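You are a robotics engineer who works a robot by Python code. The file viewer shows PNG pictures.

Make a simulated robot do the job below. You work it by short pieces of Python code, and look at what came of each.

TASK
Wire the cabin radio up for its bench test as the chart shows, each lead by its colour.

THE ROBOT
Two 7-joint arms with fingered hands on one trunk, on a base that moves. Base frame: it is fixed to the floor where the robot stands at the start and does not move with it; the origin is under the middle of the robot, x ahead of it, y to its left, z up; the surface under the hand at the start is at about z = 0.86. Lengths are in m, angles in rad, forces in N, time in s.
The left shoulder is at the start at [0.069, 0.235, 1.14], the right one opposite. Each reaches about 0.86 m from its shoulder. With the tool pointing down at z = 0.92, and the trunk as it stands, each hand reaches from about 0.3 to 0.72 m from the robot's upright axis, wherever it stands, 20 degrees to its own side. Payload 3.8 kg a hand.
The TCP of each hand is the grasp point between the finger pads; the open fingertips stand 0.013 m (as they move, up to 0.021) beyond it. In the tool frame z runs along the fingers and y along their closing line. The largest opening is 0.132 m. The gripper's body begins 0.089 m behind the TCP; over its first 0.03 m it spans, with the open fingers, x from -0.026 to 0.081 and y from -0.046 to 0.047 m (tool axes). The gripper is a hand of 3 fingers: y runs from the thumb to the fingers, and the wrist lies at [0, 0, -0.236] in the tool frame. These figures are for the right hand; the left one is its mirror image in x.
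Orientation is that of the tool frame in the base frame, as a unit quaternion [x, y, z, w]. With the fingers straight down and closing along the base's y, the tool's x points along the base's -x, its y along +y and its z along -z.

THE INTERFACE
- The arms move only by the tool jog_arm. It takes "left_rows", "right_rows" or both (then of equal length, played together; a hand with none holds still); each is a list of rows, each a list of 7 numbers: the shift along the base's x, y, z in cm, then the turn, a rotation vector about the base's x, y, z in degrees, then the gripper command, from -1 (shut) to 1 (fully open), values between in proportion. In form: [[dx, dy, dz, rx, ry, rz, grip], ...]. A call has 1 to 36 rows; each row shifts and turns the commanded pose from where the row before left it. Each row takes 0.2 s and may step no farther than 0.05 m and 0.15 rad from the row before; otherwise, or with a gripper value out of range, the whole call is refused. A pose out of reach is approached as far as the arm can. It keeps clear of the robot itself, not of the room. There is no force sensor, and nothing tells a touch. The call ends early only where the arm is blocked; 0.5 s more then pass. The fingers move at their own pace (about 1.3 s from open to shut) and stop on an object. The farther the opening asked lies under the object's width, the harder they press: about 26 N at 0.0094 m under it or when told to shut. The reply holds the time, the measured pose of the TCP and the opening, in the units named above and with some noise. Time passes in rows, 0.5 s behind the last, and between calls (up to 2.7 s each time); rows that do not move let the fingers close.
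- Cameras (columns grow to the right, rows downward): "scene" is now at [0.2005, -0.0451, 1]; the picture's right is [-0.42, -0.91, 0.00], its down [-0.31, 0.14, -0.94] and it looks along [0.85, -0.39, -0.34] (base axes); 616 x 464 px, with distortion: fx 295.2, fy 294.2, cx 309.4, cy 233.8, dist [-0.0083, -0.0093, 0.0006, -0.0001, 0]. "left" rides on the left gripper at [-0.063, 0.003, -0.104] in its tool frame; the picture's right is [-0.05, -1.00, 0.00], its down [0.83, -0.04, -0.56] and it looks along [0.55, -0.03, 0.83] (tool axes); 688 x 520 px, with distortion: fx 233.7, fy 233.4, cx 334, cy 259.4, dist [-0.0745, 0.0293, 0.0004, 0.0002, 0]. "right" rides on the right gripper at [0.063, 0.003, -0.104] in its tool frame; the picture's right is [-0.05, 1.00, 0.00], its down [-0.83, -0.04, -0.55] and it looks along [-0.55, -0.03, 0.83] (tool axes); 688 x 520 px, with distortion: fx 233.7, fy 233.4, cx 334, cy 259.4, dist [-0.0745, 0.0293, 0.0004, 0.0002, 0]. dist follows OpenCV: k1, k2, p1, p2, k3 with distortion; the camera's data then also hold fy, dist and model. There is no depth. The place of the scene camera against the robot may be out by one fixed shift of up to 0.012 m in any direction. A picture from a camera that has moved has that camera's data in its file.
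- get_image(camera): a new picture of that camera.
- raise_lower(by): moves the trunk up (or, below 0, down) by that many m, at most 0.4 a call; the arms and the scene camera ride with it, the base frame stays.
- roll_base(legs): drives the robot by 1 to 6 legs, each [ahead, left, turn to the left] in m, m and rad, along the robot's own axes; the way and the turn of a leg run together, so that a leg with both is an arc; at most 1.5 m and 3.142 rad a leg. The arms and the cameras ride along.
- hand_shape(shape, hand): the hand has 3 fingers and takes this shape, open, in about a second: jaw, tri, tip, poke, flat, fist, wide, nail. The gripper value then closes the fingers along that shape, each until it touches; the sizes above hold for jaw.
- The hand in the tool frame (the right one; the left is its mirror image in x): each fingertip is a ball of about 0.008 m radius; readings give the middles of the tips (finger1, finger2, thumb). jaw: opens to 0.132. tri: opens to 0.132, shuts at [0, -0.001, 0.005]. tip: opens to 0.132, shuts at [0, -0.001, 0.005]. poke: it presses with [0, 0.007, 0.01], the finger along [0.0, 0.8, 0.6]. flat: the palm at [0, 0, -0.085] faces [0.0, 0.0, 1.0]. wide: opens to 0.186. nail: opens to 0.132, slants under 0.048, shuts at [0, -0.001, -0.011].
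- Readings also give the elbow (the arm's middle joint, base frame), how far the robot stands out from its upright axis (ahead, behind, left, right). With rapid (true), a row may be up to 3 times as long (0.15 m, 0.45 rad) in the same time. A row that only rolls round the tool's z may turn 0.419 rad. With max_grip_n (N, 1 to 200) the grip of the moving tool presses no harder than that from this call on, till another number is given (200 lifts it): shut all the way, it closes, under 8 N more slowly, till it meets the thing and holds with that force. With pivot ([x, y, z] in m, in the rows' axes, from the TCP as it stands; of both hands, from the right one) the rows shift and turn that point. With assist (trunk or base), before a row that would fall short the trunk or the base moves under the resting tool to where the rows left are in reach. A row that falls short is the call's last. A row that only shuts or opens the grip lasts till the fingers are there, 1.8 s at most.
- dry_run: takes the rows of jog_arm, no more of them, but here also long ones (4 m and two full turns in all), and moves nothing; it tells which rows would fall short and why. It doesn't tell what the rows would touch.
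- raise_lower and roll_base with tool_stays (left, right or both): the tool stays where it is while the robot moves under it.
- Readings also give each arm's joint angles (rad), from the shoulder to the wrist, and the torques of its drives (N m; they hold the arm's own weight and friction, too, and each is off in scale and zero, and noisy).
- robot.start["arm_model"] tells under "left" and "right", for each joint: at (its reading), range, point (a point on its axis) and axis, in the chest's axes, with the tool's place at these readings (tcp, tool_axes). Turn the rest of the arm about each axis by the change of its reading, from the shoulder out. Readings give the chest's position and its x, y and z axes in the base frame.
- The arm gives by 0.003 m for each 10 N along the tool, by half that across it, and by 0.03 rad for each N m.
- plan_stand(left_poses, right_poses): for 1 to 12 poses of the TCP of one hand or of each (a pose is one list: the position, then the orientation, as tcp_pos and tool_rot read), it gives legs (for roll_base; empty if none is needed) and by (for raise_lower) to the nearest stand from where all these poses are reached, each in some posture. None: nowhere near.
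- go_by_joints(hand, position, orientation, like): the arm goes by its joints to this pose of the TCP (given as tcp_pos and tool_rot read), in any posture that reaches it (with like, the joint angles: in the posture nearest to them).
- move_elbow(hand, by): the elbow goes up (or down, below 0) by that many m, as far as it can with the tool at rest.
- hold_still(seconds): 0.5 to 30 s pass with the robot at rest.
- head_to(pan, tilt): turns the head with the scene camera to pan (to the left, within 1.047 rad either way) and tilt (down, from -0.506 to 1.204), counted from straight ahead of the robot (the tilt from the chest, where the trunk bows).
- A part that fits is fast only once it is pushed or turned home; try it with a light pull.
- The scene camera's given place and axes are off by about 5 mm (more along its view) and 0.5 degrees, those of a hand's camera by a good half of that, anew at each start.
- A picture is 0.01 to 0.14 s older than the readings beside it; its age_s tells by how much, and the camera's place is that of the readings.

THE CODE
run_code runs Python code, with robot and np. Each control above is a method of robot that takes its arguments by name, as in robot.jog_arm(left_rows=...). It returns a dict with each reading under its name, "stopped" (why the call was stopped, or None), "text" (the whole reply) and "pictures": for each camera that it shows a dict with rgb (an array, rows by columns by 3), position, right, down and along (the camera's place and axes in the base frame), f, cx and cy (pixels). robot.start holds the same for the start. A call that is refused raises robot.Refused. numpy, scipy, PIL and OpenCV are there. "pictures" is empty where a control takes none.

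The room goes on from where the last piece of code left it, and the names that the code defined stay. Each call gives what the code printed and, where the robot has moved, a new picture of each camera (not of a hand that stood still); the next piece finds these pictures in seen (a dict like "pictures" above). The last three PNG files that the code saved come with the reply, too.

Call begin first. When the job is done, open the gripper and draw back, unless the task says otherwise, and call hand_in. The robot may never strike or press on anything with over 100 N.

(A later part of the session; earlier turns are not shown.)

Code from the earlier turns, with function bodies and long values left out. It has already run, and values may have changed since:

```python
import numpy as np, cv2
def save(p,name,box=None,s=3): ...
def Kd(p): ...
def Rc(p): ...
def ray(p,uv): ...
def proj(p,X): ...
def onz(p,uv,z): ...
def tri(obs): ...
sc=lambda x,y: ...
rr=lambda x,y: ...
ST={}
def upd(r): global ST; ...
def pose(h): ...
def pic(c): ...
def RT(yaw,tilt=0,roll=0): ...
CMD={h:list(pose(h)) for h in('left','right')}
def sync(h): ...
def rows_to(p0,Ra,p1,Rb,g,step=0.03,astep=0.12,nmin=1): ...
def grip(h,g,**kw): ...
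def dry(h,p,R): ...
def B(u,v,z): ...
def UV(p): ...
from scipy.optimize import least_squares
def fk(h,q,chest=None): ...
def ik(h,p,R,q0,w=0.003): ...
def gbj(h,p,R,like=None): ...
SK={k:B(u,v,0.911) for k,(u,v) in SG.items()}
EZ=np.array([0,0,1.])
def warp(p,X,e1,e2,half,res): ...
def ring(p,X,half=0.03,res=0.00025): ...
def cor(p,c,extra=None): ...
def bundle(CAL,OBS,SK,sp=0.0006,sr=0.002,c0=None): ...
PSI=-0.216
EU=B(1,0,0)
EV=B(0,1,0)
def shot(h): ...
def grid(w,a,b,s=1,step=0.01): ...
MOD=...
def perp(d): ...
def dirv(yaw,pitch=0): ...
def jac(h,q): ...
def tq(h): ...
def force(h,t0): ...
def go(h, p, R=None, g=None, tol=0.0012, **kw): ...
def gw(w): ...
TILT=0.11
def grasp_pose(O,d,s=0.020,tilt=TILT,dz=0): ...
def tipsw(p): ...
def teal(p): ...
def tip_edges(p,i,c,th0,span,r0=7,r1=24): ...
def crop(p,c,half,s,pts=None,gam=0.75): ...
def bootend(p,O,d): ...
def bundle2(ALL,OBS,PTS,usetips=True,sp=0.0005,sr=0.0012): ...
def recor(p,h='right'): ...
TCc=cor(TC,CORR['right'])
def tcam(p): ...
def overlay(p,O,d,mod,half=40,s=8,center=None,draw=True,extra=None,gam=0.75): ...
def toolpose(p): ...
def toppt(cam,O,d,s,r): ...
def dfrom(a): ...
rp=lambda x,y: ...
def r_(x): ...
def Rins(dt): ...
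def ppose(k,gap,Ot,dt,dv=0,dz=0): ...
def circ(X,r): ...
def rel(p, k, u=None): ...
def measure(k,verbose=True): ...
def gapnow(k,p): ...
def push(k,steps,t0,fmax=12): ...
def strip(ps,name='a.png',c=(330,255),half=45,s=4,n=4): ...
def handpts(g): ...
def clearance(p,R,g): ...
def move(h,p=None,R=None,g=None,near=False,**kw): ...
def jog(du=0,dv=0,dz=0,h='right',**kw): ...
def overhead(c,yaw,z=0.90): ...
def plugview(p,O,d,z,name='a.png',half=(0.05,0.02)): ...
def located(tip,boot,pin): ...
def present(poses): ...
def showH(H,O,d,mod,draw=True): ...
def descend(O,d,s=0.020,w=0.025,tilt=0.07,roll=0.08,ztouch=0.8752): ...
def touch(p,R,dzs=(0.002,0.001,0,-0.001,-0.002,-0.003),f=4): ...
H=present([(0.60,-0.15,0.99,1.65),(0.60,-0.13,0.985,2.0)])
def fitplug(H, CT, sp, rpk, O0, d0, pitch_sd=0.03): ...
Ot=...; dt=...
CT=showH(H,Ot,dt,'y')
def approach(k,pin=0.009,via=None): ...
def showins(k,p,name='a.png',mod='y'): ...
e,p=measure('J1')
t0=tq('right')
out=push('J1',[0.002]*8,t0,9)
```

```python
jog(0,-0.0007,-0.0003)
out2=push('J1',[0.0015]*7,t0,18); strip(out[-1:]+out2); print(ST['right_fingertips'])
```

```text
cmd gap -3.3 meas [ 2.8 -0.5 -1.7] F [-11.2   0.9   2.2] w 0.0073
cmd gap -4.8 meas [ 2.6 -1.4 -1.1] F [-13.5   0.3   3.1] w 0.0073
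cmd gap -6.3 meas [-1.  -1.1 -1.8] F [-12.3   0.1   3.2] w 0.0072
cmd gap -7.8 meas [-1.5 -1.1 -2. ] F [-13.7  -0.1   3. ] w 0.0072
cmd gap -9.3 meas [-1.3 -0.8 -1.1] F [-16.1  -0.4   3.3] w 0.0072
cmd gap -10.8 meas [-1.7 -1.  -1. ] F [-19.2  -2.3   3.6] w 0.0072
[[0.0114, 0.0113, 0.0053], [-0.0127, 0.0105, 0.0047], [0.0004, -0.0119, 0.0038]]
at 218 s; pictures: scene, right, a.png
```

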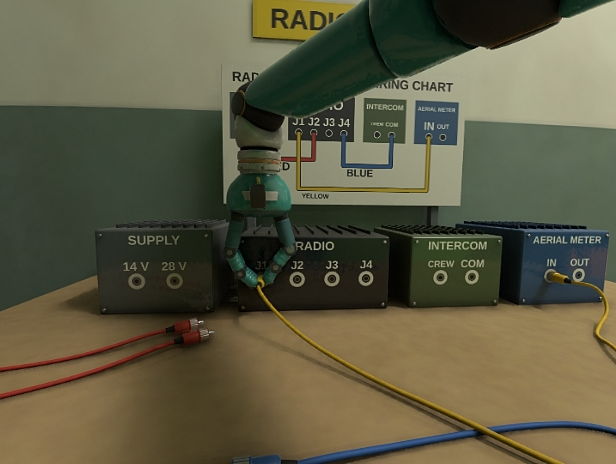

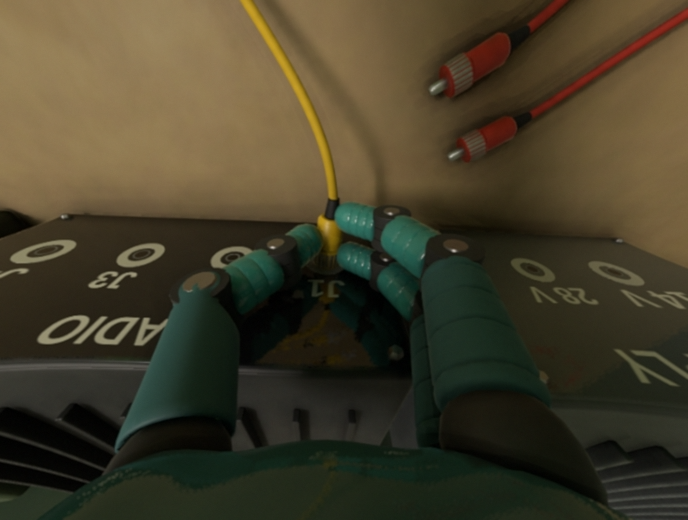

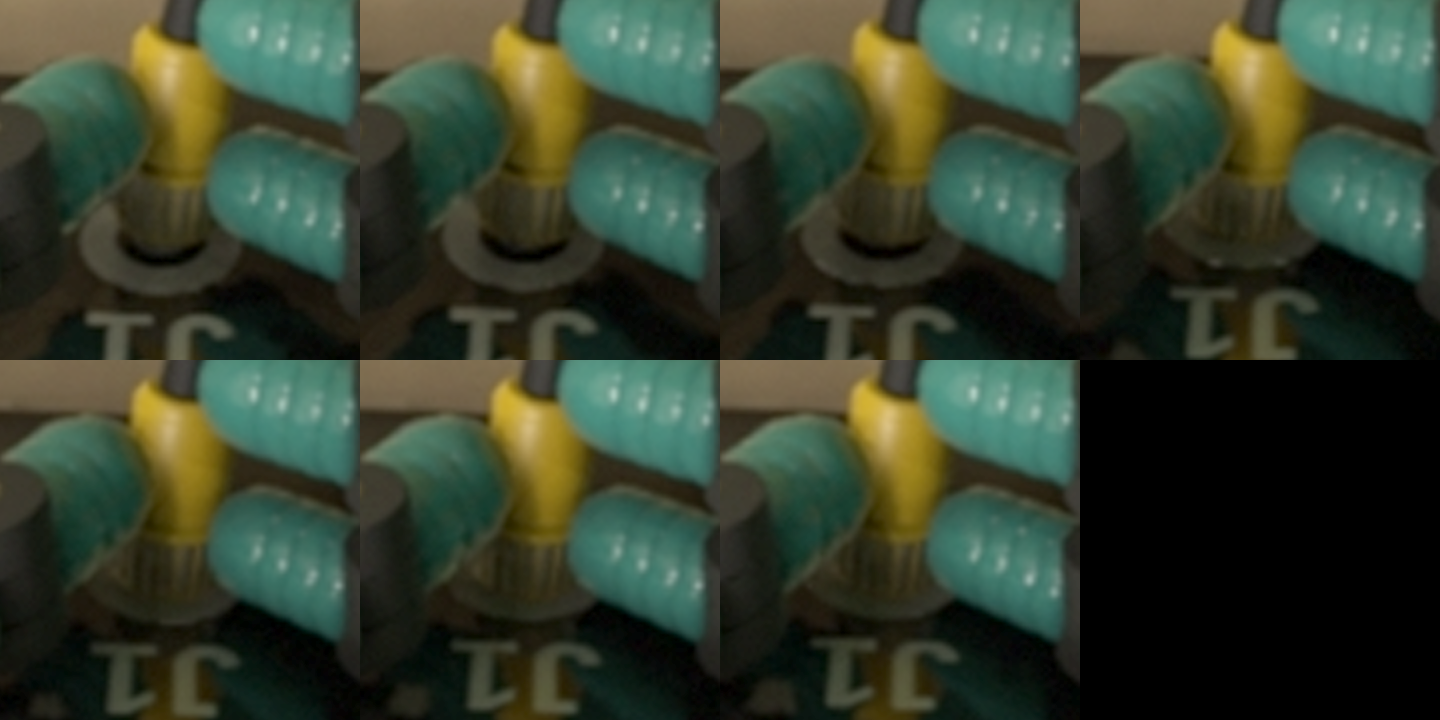

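```python
def pulltest(k,t0,fp=3.5):
    o=[]
    for i in range(14):
        F=force('right',t0)
        if F[0]>fp: break
        o+=push(k,[-0.003 if F[0]<-7 else -0.0015],t0,60)
    return o
def release(k,t0,w=0.028):
    o=push(k,[0.003,0.002,0.002],t0,12); o+=push(k,[-0.004],t0,60)
    move('right',g=gw(w),quiet=True,near=True); move('right',nmin=3,near=True,quiet=True); pa=shot('right')
    jog(-0.004,0,0.025,step=0.008); pb=shot('right')
    jog(-0.04,0,0.03)
    return [pa,pb]
o1=pulltest('J1',t0); o2=release('J1',t0)
strip([out2[-1],o1[-1]]+o2,'b.png')
move('right',B(0.72,-0.04,0.97),RT(PSI-0.0,0)); grip('right',1)
move('right',B(0.775,-0.01,0.915),RT(PSI,0))
pv=shot('right')
w,a,b=warp(pv,B(0.755,0.0,0.869),-EV,-EU,(0.07,0.055),0.0001); save(grid(np.uint8(255*(w/255.)**0.7),a,b),'a.png',None,1)
```

```text
cmd gap -7.8 meas [-1.7 -0.8 -1.8] F [-14.4  -0.6   3.1] w 0.0071
cmd gap -4.8 meas [-1.1 -0.8 -1.5] F [-8.4 -0.8  2.4] w 0.0071
cmd gap -1.8 meas [-1.5 -0.8 -1.2] F [-2.8  1.1  2.1] w 0.0069
cmd gap -0.3 meas [-0.3 -0.9 -1.2] F [0.7 1.  3.2] w 0.0068
cmd gap 1.2 meas [ 0.4  0.3 -1.3] F [3.3 2.1 2.3] w 0.0064
cmd gap 2.7 meas [ 1.1  0.5 -0.8] F [5.9 2.3 1.7] w 0.007
cmd gap -0.3 meas [ 0.6  0.5 -1.4] F [1.6 1.4 2.2] w 0.0072
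cmd gap -2.3 meas [ 0.3  0.5 -0.8] F [-3.5  0.6  2.9] w 0.0073
cmd gap -4.3 meas [ 0.3 -0.1 -1.5] F [-8.5 -0.9  3.4] w 0.0078
cmd gap -0.3 meas [ 0.1  0.7 -1.9] F [-1.9  1.1  1.9] w 0.0079
right UV [ 0.7181 -0.0405  0.9725] err mm [-1.9 -0.5  2.5] deg [-0.01  0.11  0.09] w 0.0281
w 0.131 [[0.0127, 0.0745, 0.0046], [-0.0113, 0.0737, 0.0047], [0.0, -0.0752, 0.0039]]
right UV [ 0.7731 -0.0096  0.916 ] err mm [-1.9  0.4  1. ] deg [ 0.08  0.35 -0.03] w 0.131
at 230 s; pictures: scene, right, b.png, a.png
```

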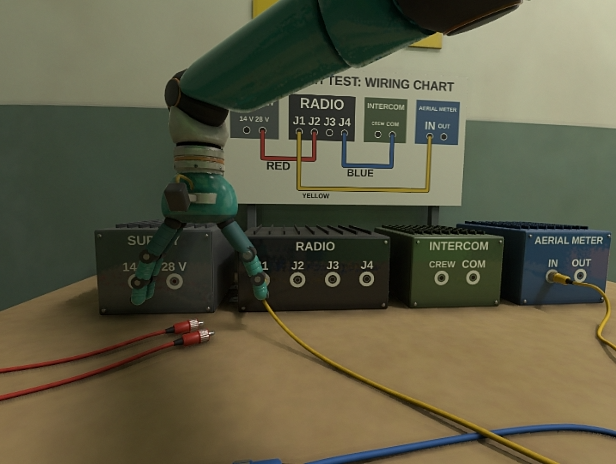

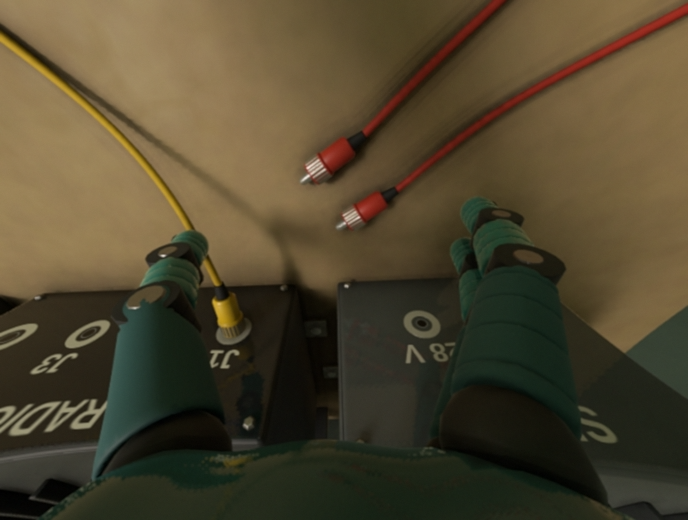

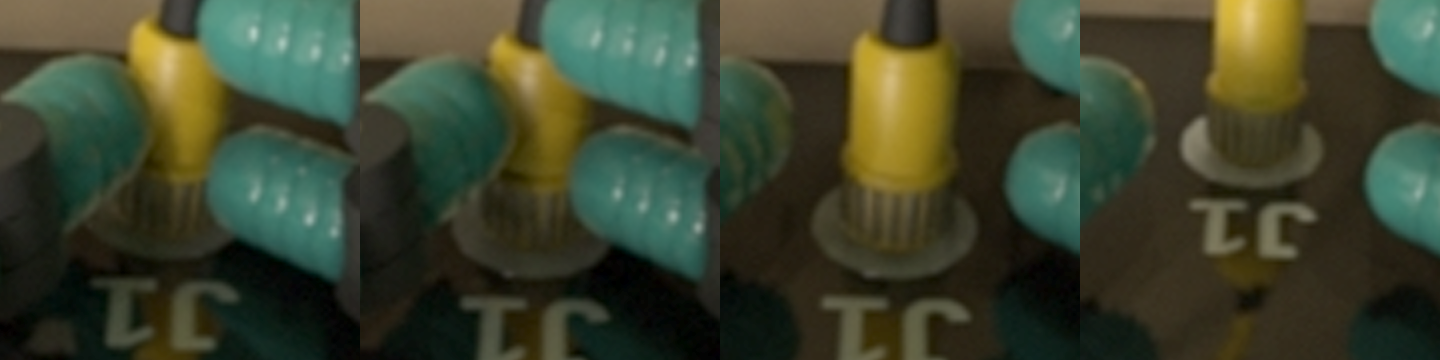

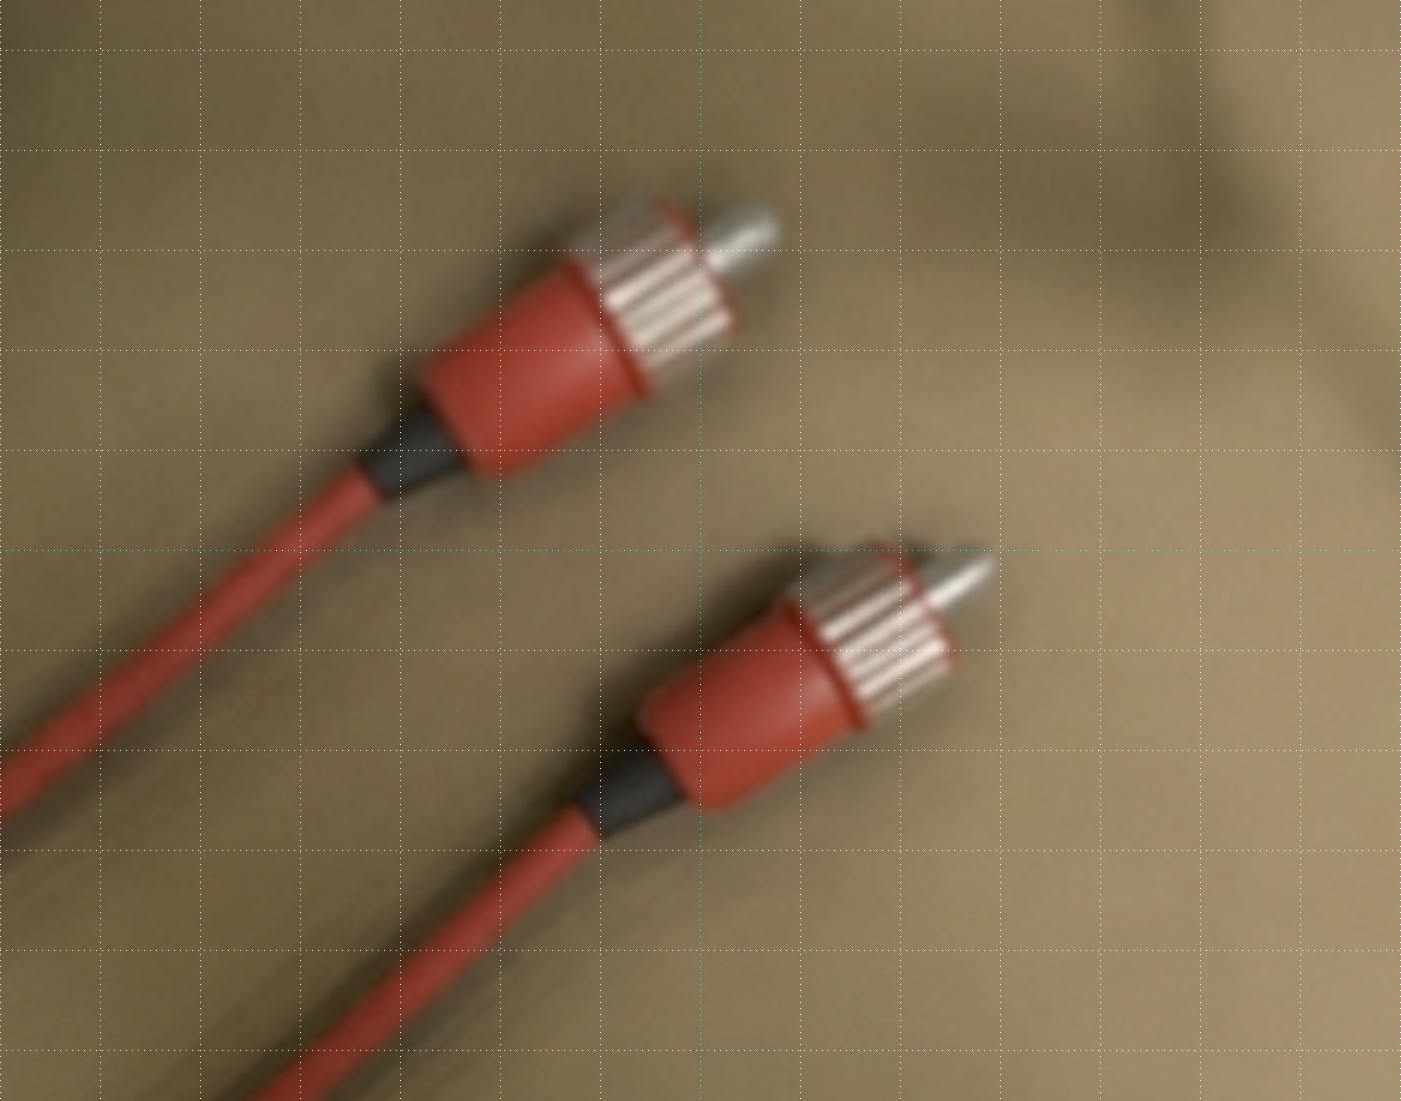

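```python
jog(0,0,0.05)
MOD['r']=MOD['y']
fpx=lambda x,y:B(0.755-(y-550)*1e-4,0.0-(x-700)*1e-4,0.869)
Ofar,dfar=located((780,222),(372,482),0.009)
O,d=located((998,560),(588,822),0.009)
move('right',B(0.72,0.0,0.965),g=gw(0.03)); move('right',nmin=5,quiet=True)
def descend(O,d,s=0.0208,w=0.025,tilt=0.07,roll=0.08,ztouch=0.8752,near=False):
    R=RT(np.arctan2(d[1],d[0]),tilt,roll); p=O-d*s-R.apply([0,0,0.0045]); p[2]=ztouch
    print('clear',clearance(p,R,gw(w)))
    move('right',p+EZ*0.06,R,quiet=True,near=near); grip('right',gw(w),near=near); move('right',nmin=4,quiet=True,near=near)
    go('right',p+EZ*0.022,R,near=near); move('right',p+EZ*0.008,R,near=True,quiet=True,step=0.008)
    move('right',p+EZ*0.004,R,near=True,quiet=True)
    return p,R
def go(h,p,R=None,g=None,tol=0.0012,near=False,**kw):
    move(h,p,R,g,quiet=True,near=near,**kw)
    p,R=CMD[h]
    pm=toolpose(shot(h))[0] if h=='right' else pose(h)[0]
    if np.linalg.norm(pm-p)>tol:
        CMD[h]=[pm,R]; move(h,p,R,quiet=True,near=True)
    pm,Rm=pose(h)
    print(h,'UV',UV(pm),'err mm',np.round(UV(pm-p)*1000,1),'deg',np.round(np.degrees(UV((Rm*R.inv()).as_rotvec())),2),'w',ST[h+'_width'])
pg,Rg=descend(O,d)
q=shot('right')
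Opre=Rg.inv().apply(O-pg-EZ*0.004);dpre=Rg.inv().apply(d); print(Opre,dpre)
save(overlay(tcam(q),Opre,dpre,MOD['r'],55,8,center=(330,240)),'a.png',None,1)
```

```text
L 0.04838016122337757 O [ 0.7831 -0.0007  0.869 ] yaw -57.49247557736104
L 0.048656345937606114 O [ 0.7492 -0.0224  0.869 ] yaw -57.42042994525659
right UV [ 0.7191 -0.0001  0.9672] err mm [-0.9 -0.1  2.2] deg [ 0.01 -0.11 -0.03] w 0.0999
clear (np.float64(0.0467323633303517), np.float64(-0.001489968616218973), np.float64(0.2667119314939825))
w 0.0227 [[0.0119, 0.0203, 0.0063], [-0.0122, 0.0192, 0.0061], [-0.0006, -0.0214, 0.0045]]
right UV [ 0.7383 -0.0041  0.8977] err mm [0.8 0.7 0.5] deg [0.14 0.   0.2 ] w 0.0248
[-0.0203 -0.0005  0.0116] [-0.9976 -0.      0.0699]
at 240 s; pictures: scene, right, a.png
```

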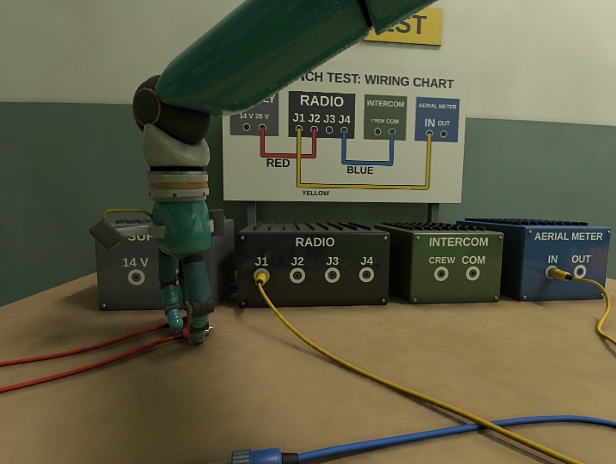

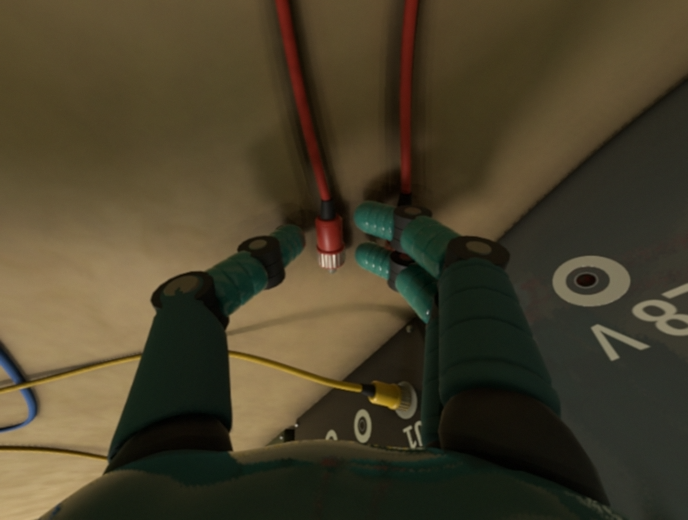

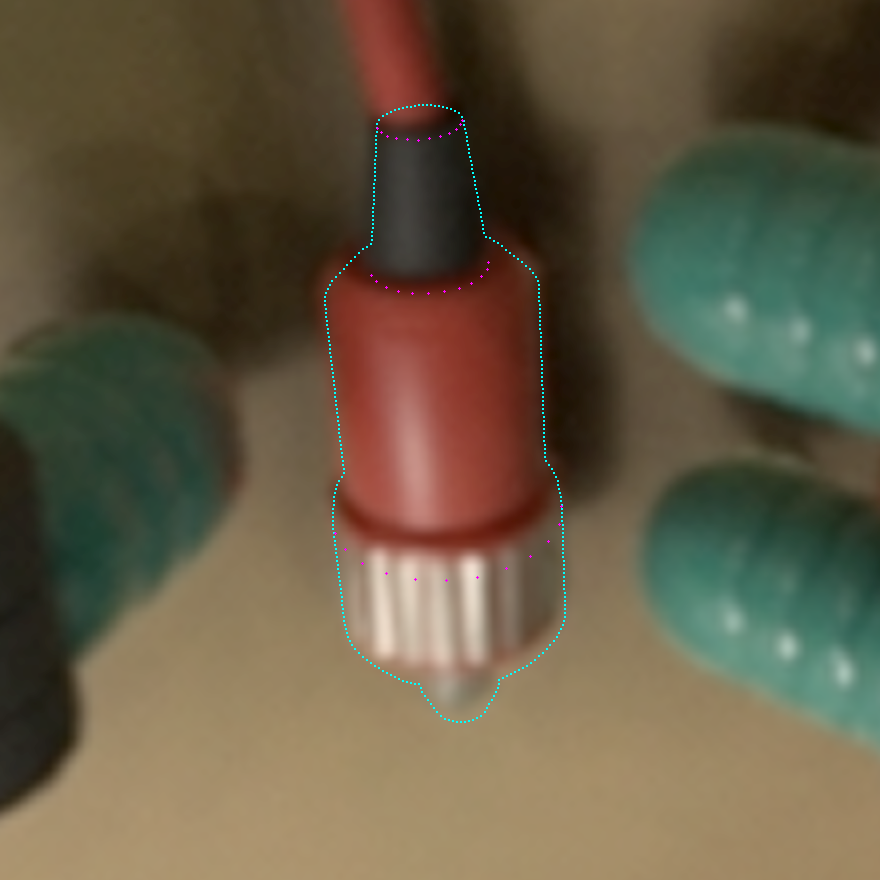

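```python
pg=pg-d*0.001
move('right',pg+EZ*0.004,Rg,near=True,quiet=True)
grip('right',gw(0.019),near=True)
q=touch(pg,Rg)
def closelift(q):
    grip('right',-1,near=True); g0=shot('right')
    upd(robot.hold_still(seconds=1)); print(ST['right_width'])
    jog(0,0,0.003); print(ST['right_width']); jog(0,0,0.007,step=0.004); print(ST['right_width'],ST['right_fingertips']); g1=shot('right')
    save(np.hstack([crop(x,(330,240),48,5) for x in(q,g0,g1)]),'b.png',None,1)
closelift(q)
```

```text
w 0.0177 [[0.0125, 0.0165, 0.0047], [-0.0118, 0.017, 0.0057], [0.0002, -0.0181, 0.0035]]
0.002 [1.4 0.6 1. ] [ 0.1  0.1 -0.3] 0.018 [0.0047 0.0057 0.0035]
0.001 [1.3 0.6 0.9] [-0.  -0.2  0.6] 0.018 [0.0047 0.0057 0.0035]
0 [1.3 0.6 0.8] [-0.9 -0.3  2.2] 0.018 [0.0047 0.0057 0.0035]
-0.001 [1.2 0.5 0.6] [-1.1 -0.4  4. ] 0.0184 [0.0047 0.0057 0.0035]
w 0.0106 [[0.0122, 0.0108, 0.0052], [-0.0123, 0.0129, 0.0051], [0.0001, -0.0137, 0.0042]]
0.0106
0.0106
0.0106 [[0.0116, 0.0108, 0.0038], [-0.0122, 0.0121, 0.0051], [-0.0001, -0.0117, 0.003]]
at 247 s; pictures: scene, right, b.png
```

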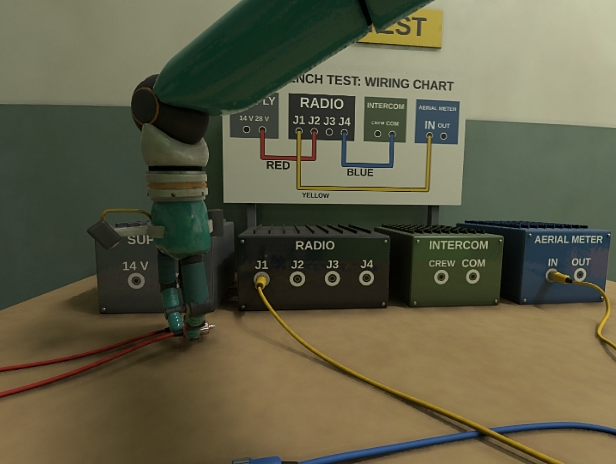

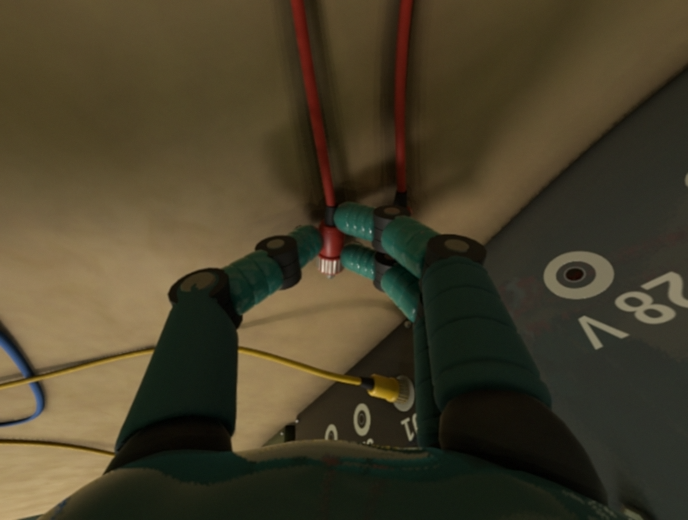

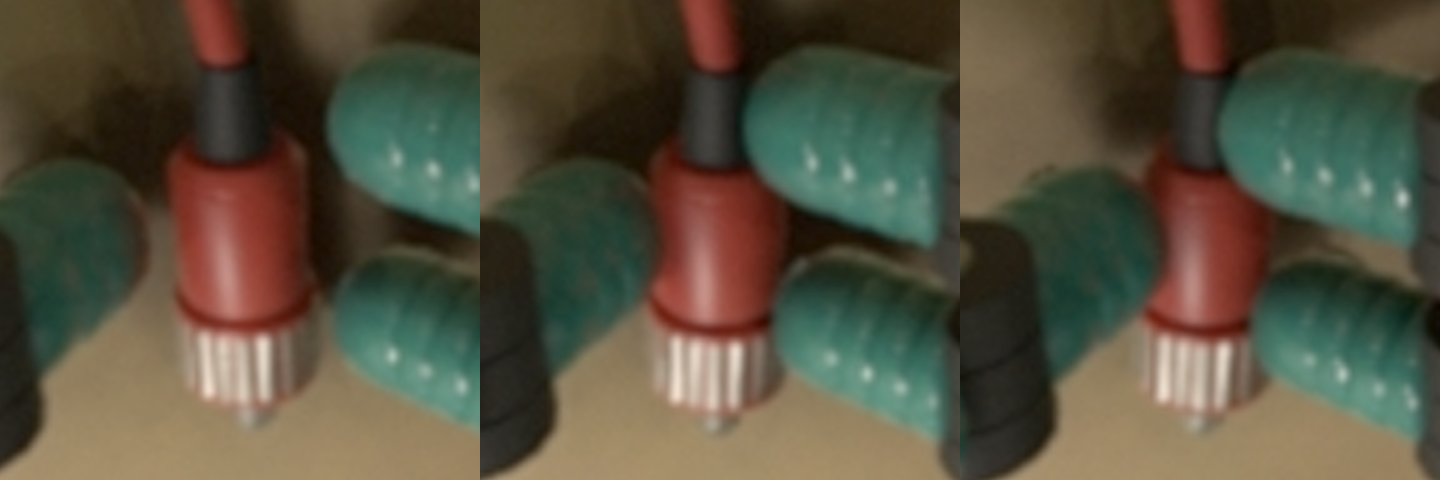

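```python
jog(-0.005,0,0.05,step=0.012); print(ST['right_width']); assert ST['right_width']>0.005
H=present([(0.64,-0.07,0.98,-1.55),(0.62,-0.09,0.98,-1.85)])
Ot=np.array([-0.0205,-0.0012,0.0085]); dt=dfrom([-0.07,0.07])
CT=showH(H,Ot,dt,'r')
```

```text
0.0105
right UV [ 0.6394 -0.0673  0.981 ] err mm [-0.6  2.7  1. ] deg [0.1  0.05 0.04] w 0.0105
right UV [ 0.6214 -0.0884  0.9809] err mm [1.4 1.6 0.9] deg [ 0.27 -0.1  -0.17] w 0.0105
at 251 s; pictures: scene, right, a.png, b.png
```

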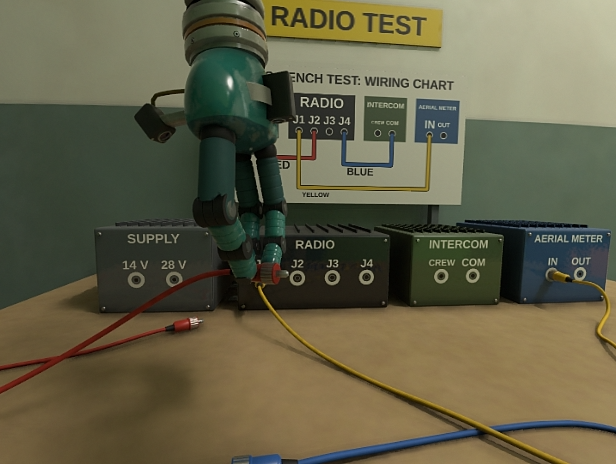

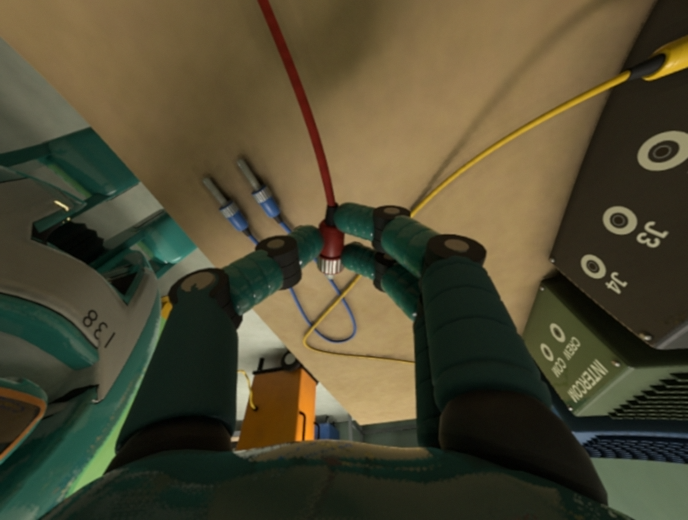

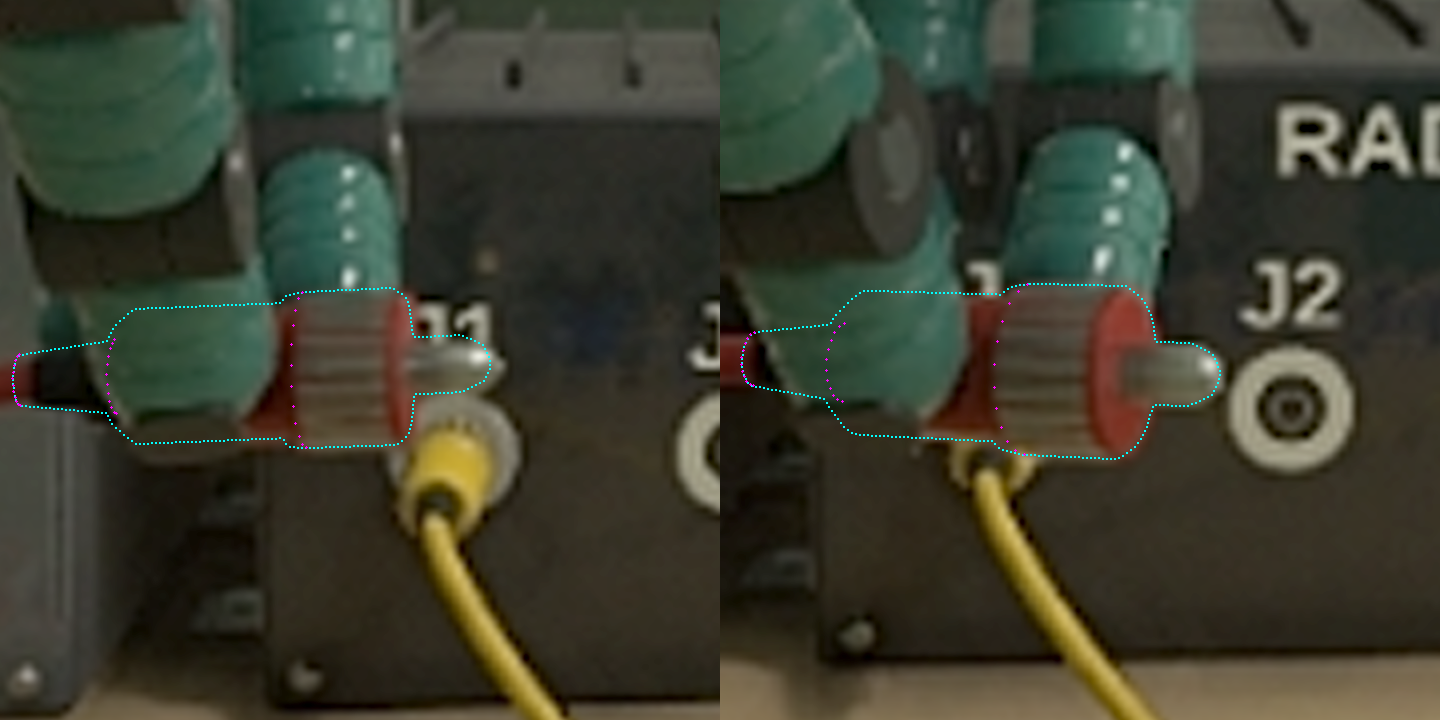

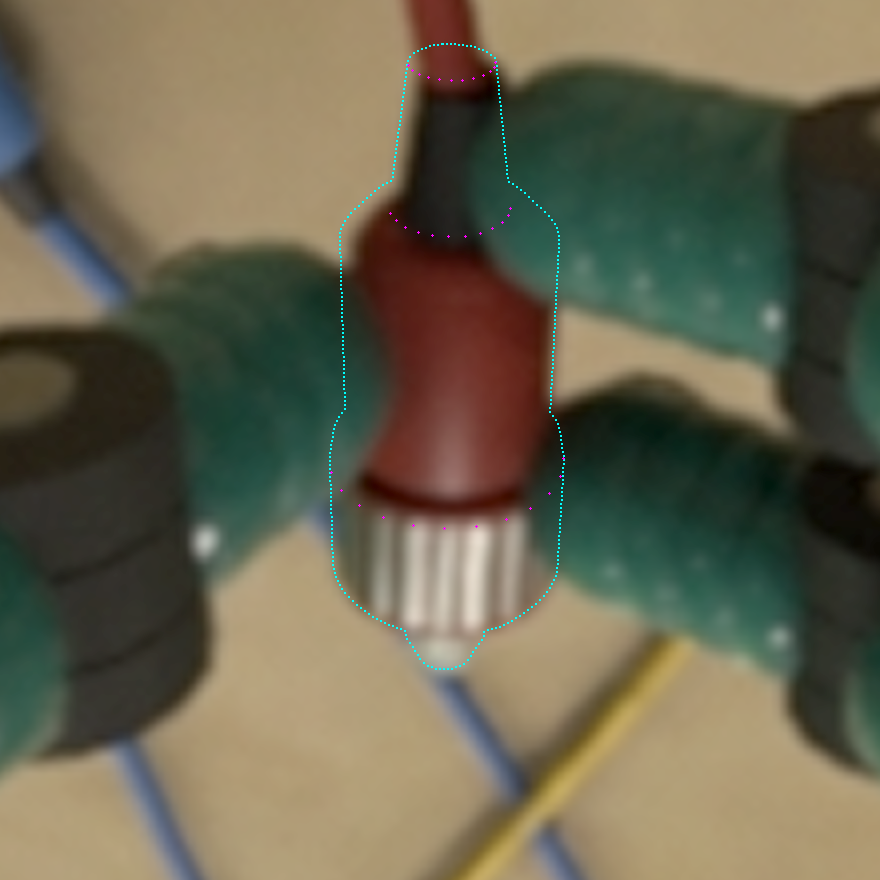

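```python
MOD['r']=[(-0.009,0.0005),(-0.0082,0.002),(-0.006,0.0029),(0,0.0029),(0,0.0073),(0.001,0.008),(0.0108,0.008),(0.012,0.0078),(0.0123,0.0069),(0.027,0.0069),(0.029,0.0052),(0.029,0.0038),(0.039,0.0027)]
Ot,dt=fitplug(H,CT,[[(0.0003,0,(402,369)),(-0.006,0,(470,367)),(0.039,0,(33,380))],[(0.0003,0,(400,372)),(-0.006,0,(472,375))]],[(-0.006,0,(444,638)),(0.039,0.00225,(457,97)),(0.0108,0.008,(447,518))],Ot,dt)
e,p=approach('J2',via=(B(0.68,-0.10,0.975),RT(PSI-0.8,TILT))); showins('J2',p,mod='r')
```

```text
fit [-0.0208 -0.0011  0.0086 -0.0774  0.0708] sd [0.0003 0.0002 0.0004 0.0074 0.0079]
[ 0.8 -0.3 -2.1 -0.3  0.6  0.4  2.1  0.1 -1.6 -0.1  0.  -1.8 -0.1 -0.
 -0.1  1.2 -0.4 -0.1 -0.4  0.   0.5 -0.   0. ]
right UV [ 0.6807 -0.1007  0.9736] err mm [ 0.7 -0.7 -1.4] deg [ 0.12  0.09 -0.05] w 0.0105
right UV [ 0.7208 -0.1372  0.9592] err mm [ 0.6 -0.7 -1.6] deg [-0.3   0.1  -0.31] w 0.0105
right UV [ 0.7842 -0.1367  0.9207] err mm [ 0.  -0.2 -0.1] deg [-0.29  0.1  -0.43] w 0.0105
[2.135, 0.63, -1.782, 1.197, 1.941, -1.26, -0.702]
socket - plug front (u,v,z) mm [35.2 -0.4 -0.9] by readings [35.2  0.1  0.1] axis [ 1.     -0.0072 -0.0011] r 0.0124 w 0.0105
socket - plug front (u,v,z) mm [28.2  1.1  1.6] by readings [28.2  0.7  1.1] axis [ 1.     -0.0071 -0.0016] r 0.0123 w 0.0105
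socket - plug front (u,v,z) mm [21.8  0.   0.7] by readings [21.8  0.5 -0.9] axis [ 1.     -0.0066 -0.0017] r 0.0122 w 0.0105
at 259 s; pictures: scene, right, a.png
```

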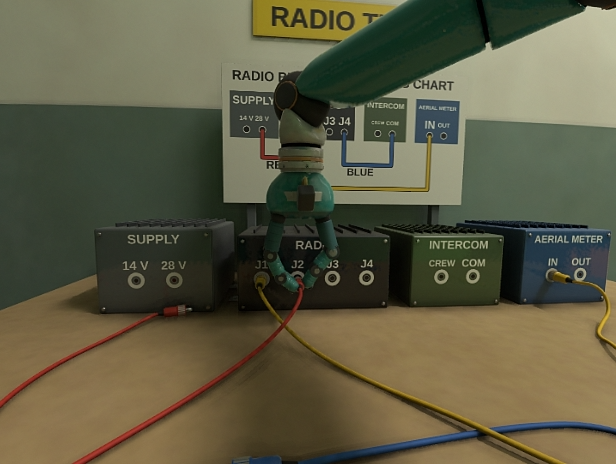

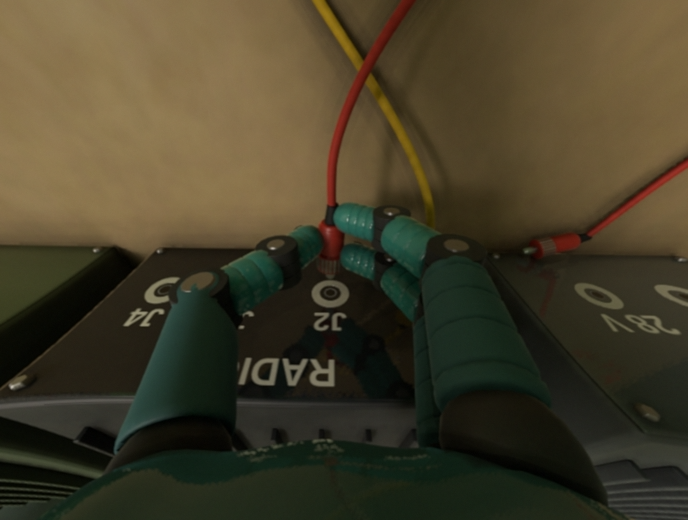

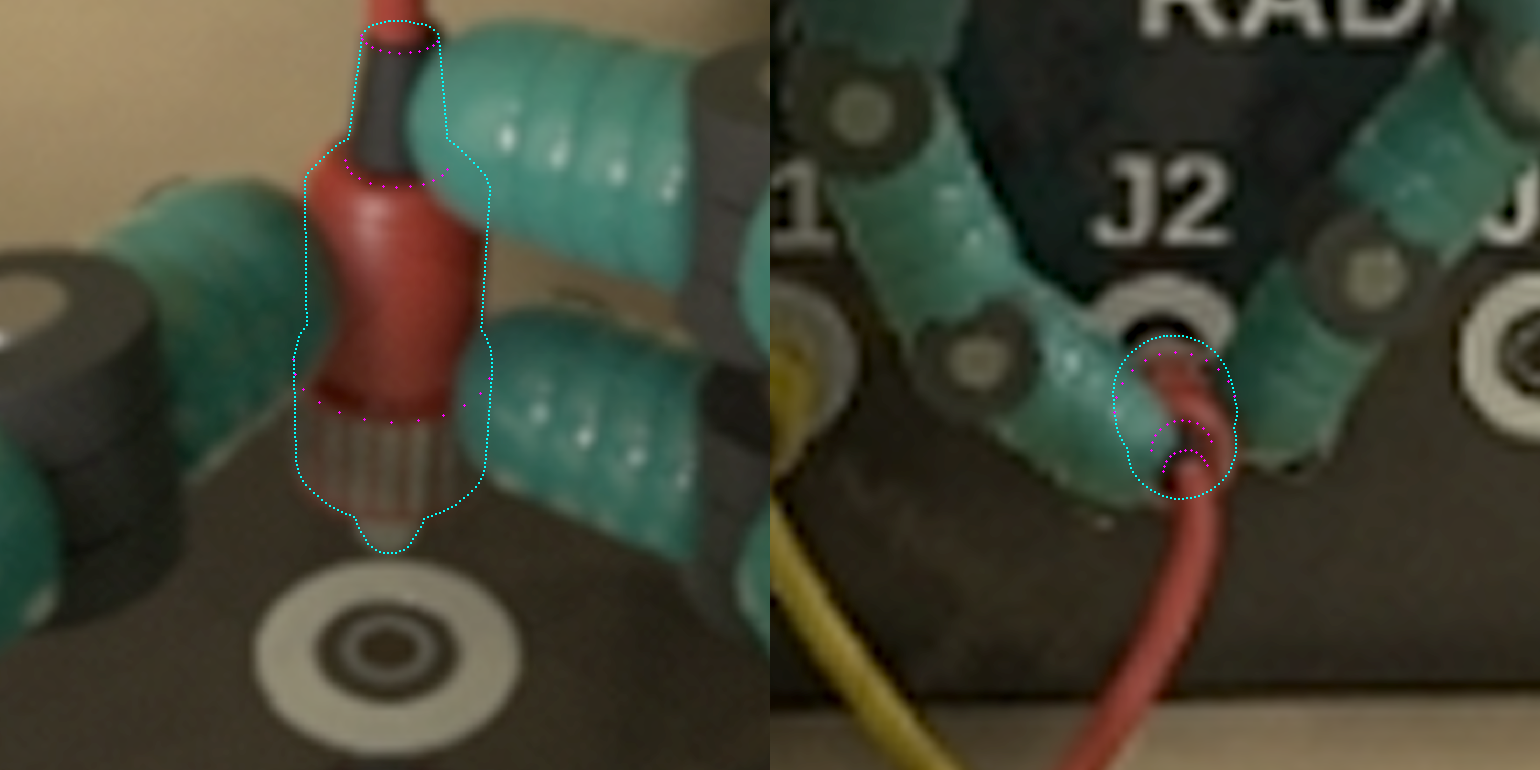

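```python
jog(0.005,0.0001,0); jog(0.003); t0=tq('right')
out=push('J2',[0.002]*9,t0,10); strip(out[-8:])
```

```text
cmd gap 12.6 meas [13.5  0.6  0.2] F [ 0.1  0.1 -0.1] w 0.0105
cmd gap 10.6 meas [9.9 0.5 0.1] F [0.2 0.2 0. ] w 0.0105
cmd gap 8.6 meas [8.2 0.7 0.2] F [ 0.3  0.3 -0.2] w 0.0105
cmd gap 6.6 meas [7.  0.  0.9] F [-1.5  0.6 -0.1] w 0.0105
cmd gap 4.6 meas [ 6.3 -0.7  0.4] F [-3.6  0.4  0.2] w 0.0105
cmd gap 2.6 meas [ 4.3 -0.2  0.2] F [-5.8  0.3  0.4] w 0.0105
cmd gap 0.6 meas [ 4.6 -0.2  0.7] F [-7.8 -0.7  0.9] w 0.0105
cmd gap -1.4 meas [ 2.7 -0.2  1.1] F [-10.5  -0.3   1.4] w 0.0105
at 264 s; pictures: scene, right, a.png
```

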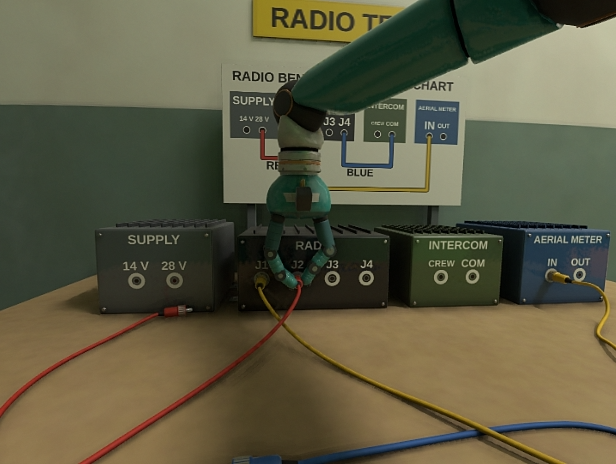

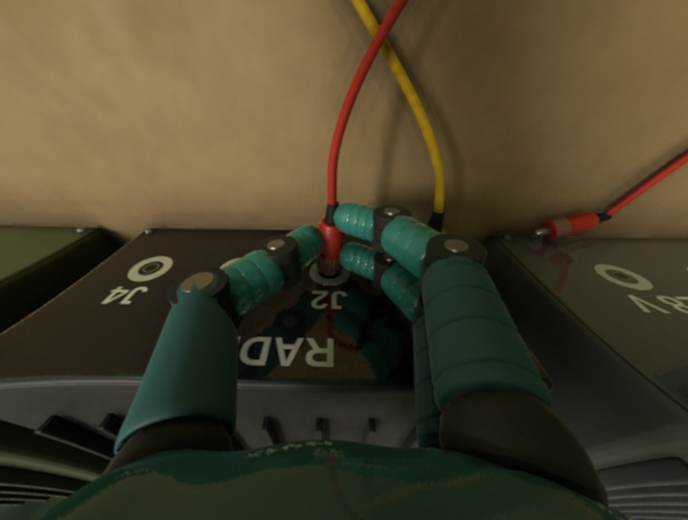

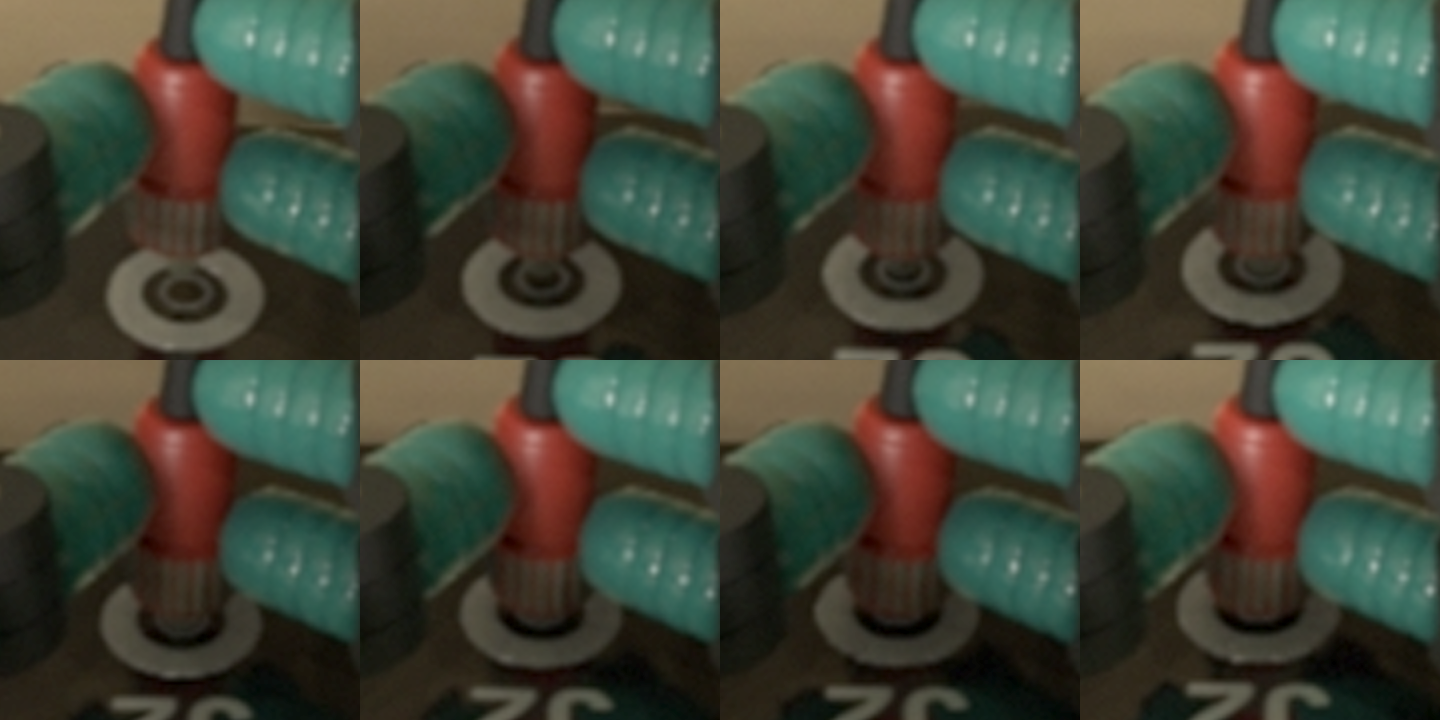

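```python
jog(0,-0.0004,0)
out2=push('J2',[0.0015]*7,t0,19); strip(out[-1:]+out2); print(ST['right_fingertips'])
```

```text
cmd gap -2.9 meas [ 2.8 -1.3  0.4] F [-12.   -0.3   0.4] w 0.0105
cmd gap -4.4 meas [ 2.6 -1.3  0.7] F [-13.2  -0.5   1.1] w 0.0105
cmd gap -5.9 meas [-1.6 -0.1 -0.1] F [-11.   -0.5   0.4] w 0.0105
cmd gap -7.4 meas [-1.8 -0.3 -0.1] F [-13.6  -2.4   0. ] w 0.01
cmd gap -8.9 meas [-1.7 -0.5  0.1] F [-15.9  -2.6   1.4] w 0.01
cmd gap -10.4 meas [-1.9 -1.1  0.3] F [-18.9  -3.5   1.9] w 0.0102
[[0.0116, 0.0108, 0.0038], [-0.0122, 0.0121, 0.0051], [-0.0001, -0.0117, 0.003]]
at 267 s; pictures: scene, right, a.png
```

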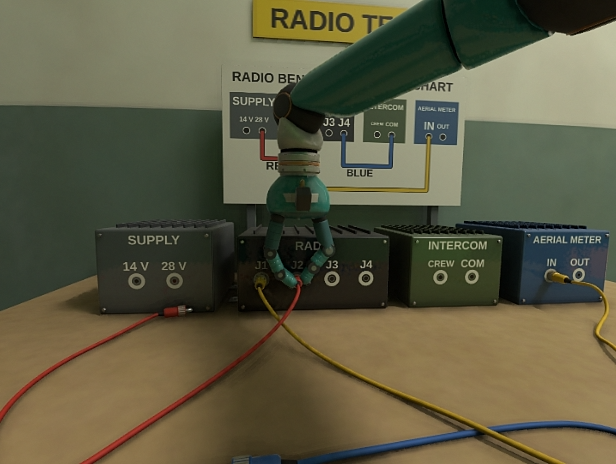

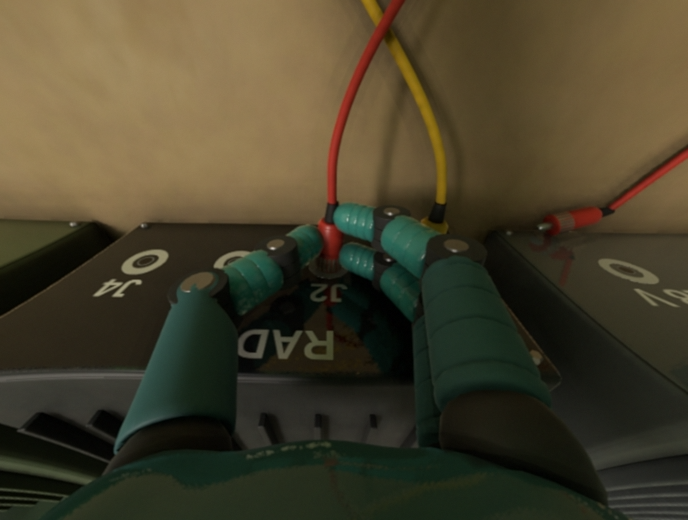

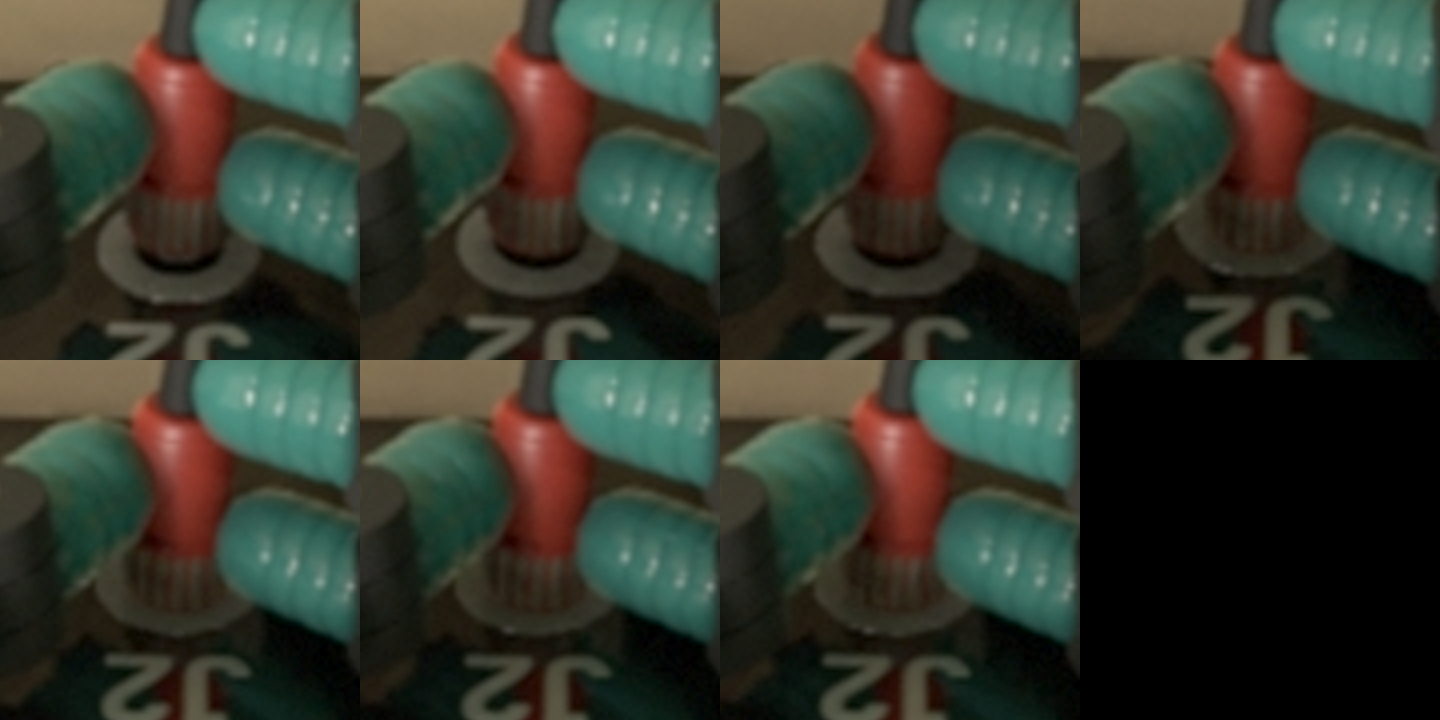

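```python
o1=pulltest('J2',t0,3.0); o2=release('J2',t0,w=0.024)
strip([out2[-1],o1[-1]]+o2,'b.png')
move('right',B(0.74,-0.1,0.99),RT(PSI,0))
move('right',B(0.74,0.06,0.99),RT(PSI,0)); grip('right',1)
move('right',B(0.79,0.08,0.96),RT(PSI,0))
pv=shot('right')
w,a,b=warp(pv,B(0.76,0.1,0.869),-EV,-EU,(0.13,0.09),0.0002); save(grid(np.uint8(255*(w/255.)**0.7),a,b),'a.png',None,1)
```

```text
cmd gap -7.4 meas [-1.5 -0.9  0.5] F [-13.8  -2.3   1.9] w 0.0102
cmd gap -4.4 meas [-1.6  0.1  0.3] F [-8.5 -1.   0. ] w 0.0103
cmd gap -1.4 meas [-1.5 -0.6 -0.3] F [-3.6 -0.1  0.4] w 0.0103
cmd gap 0.1 meas [-0.8 -0.7 -0.2] F [ 1.8  0.4 -1.4] w 0.0102
cmd gap 1.6 meas [-0.8 -0.5 -0.7] F [3.6 0.1 0.4] w 0.0081
cmd gap -1.4 meas [-1.3 -0.6  0.1] F [-1.9 -0.3  2.3] w 0.0081
cmd gap -3.4 meas [-1.3 -0.2 -0.8] F [-5.6  0.5  1.4] w 0.0082
cmd gap -5.4 meas [-1.2 -0.6 -0.6] F [-8.4 -0.4  1.5] w 0.0095
cmd gap -1.4 meas [-1.8  0.2  0. ] F [-2.6  0.8  1.5] w 0.0106
right UV [ 0.7428 -0.0997  0.9903] err mm [2.8 0.3 0.3] deg [-0.14  0.22 -0.14] w 0.0233
['right hand out of reach, approached as far as the arm can: row 6 (row 6: the arm is stretched; short by 0.006 m and 0.0 rad)']
right UV [0.74   0.0536 0.991 ] err mm [-0.  -6.4  1. ] deg [-0.02  0.23 -0.14] w 0.0233
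Traceback (most recent call last):
  File "code57", line 5, in <module>
    move('right',B(0.74,0.06,0.99),RT(PSI,0)); grip('right',1)
    ~~~~^^^^^^^^^^^^^^^^^^^^^^^^^^^^^^^^^^^^^
  File "code38", line 23, in move
    return _move(h,p,R,g,**kw)
  File "code9", line 17, in move
    if not ok: raise RuntimeError('move failed')
               ^^^^^^^^^^^^^^^^^^^^^^^^^^^^^^^^^
RuntimeError: move failed
at 278 s; pictures: scene, right, b.png
```

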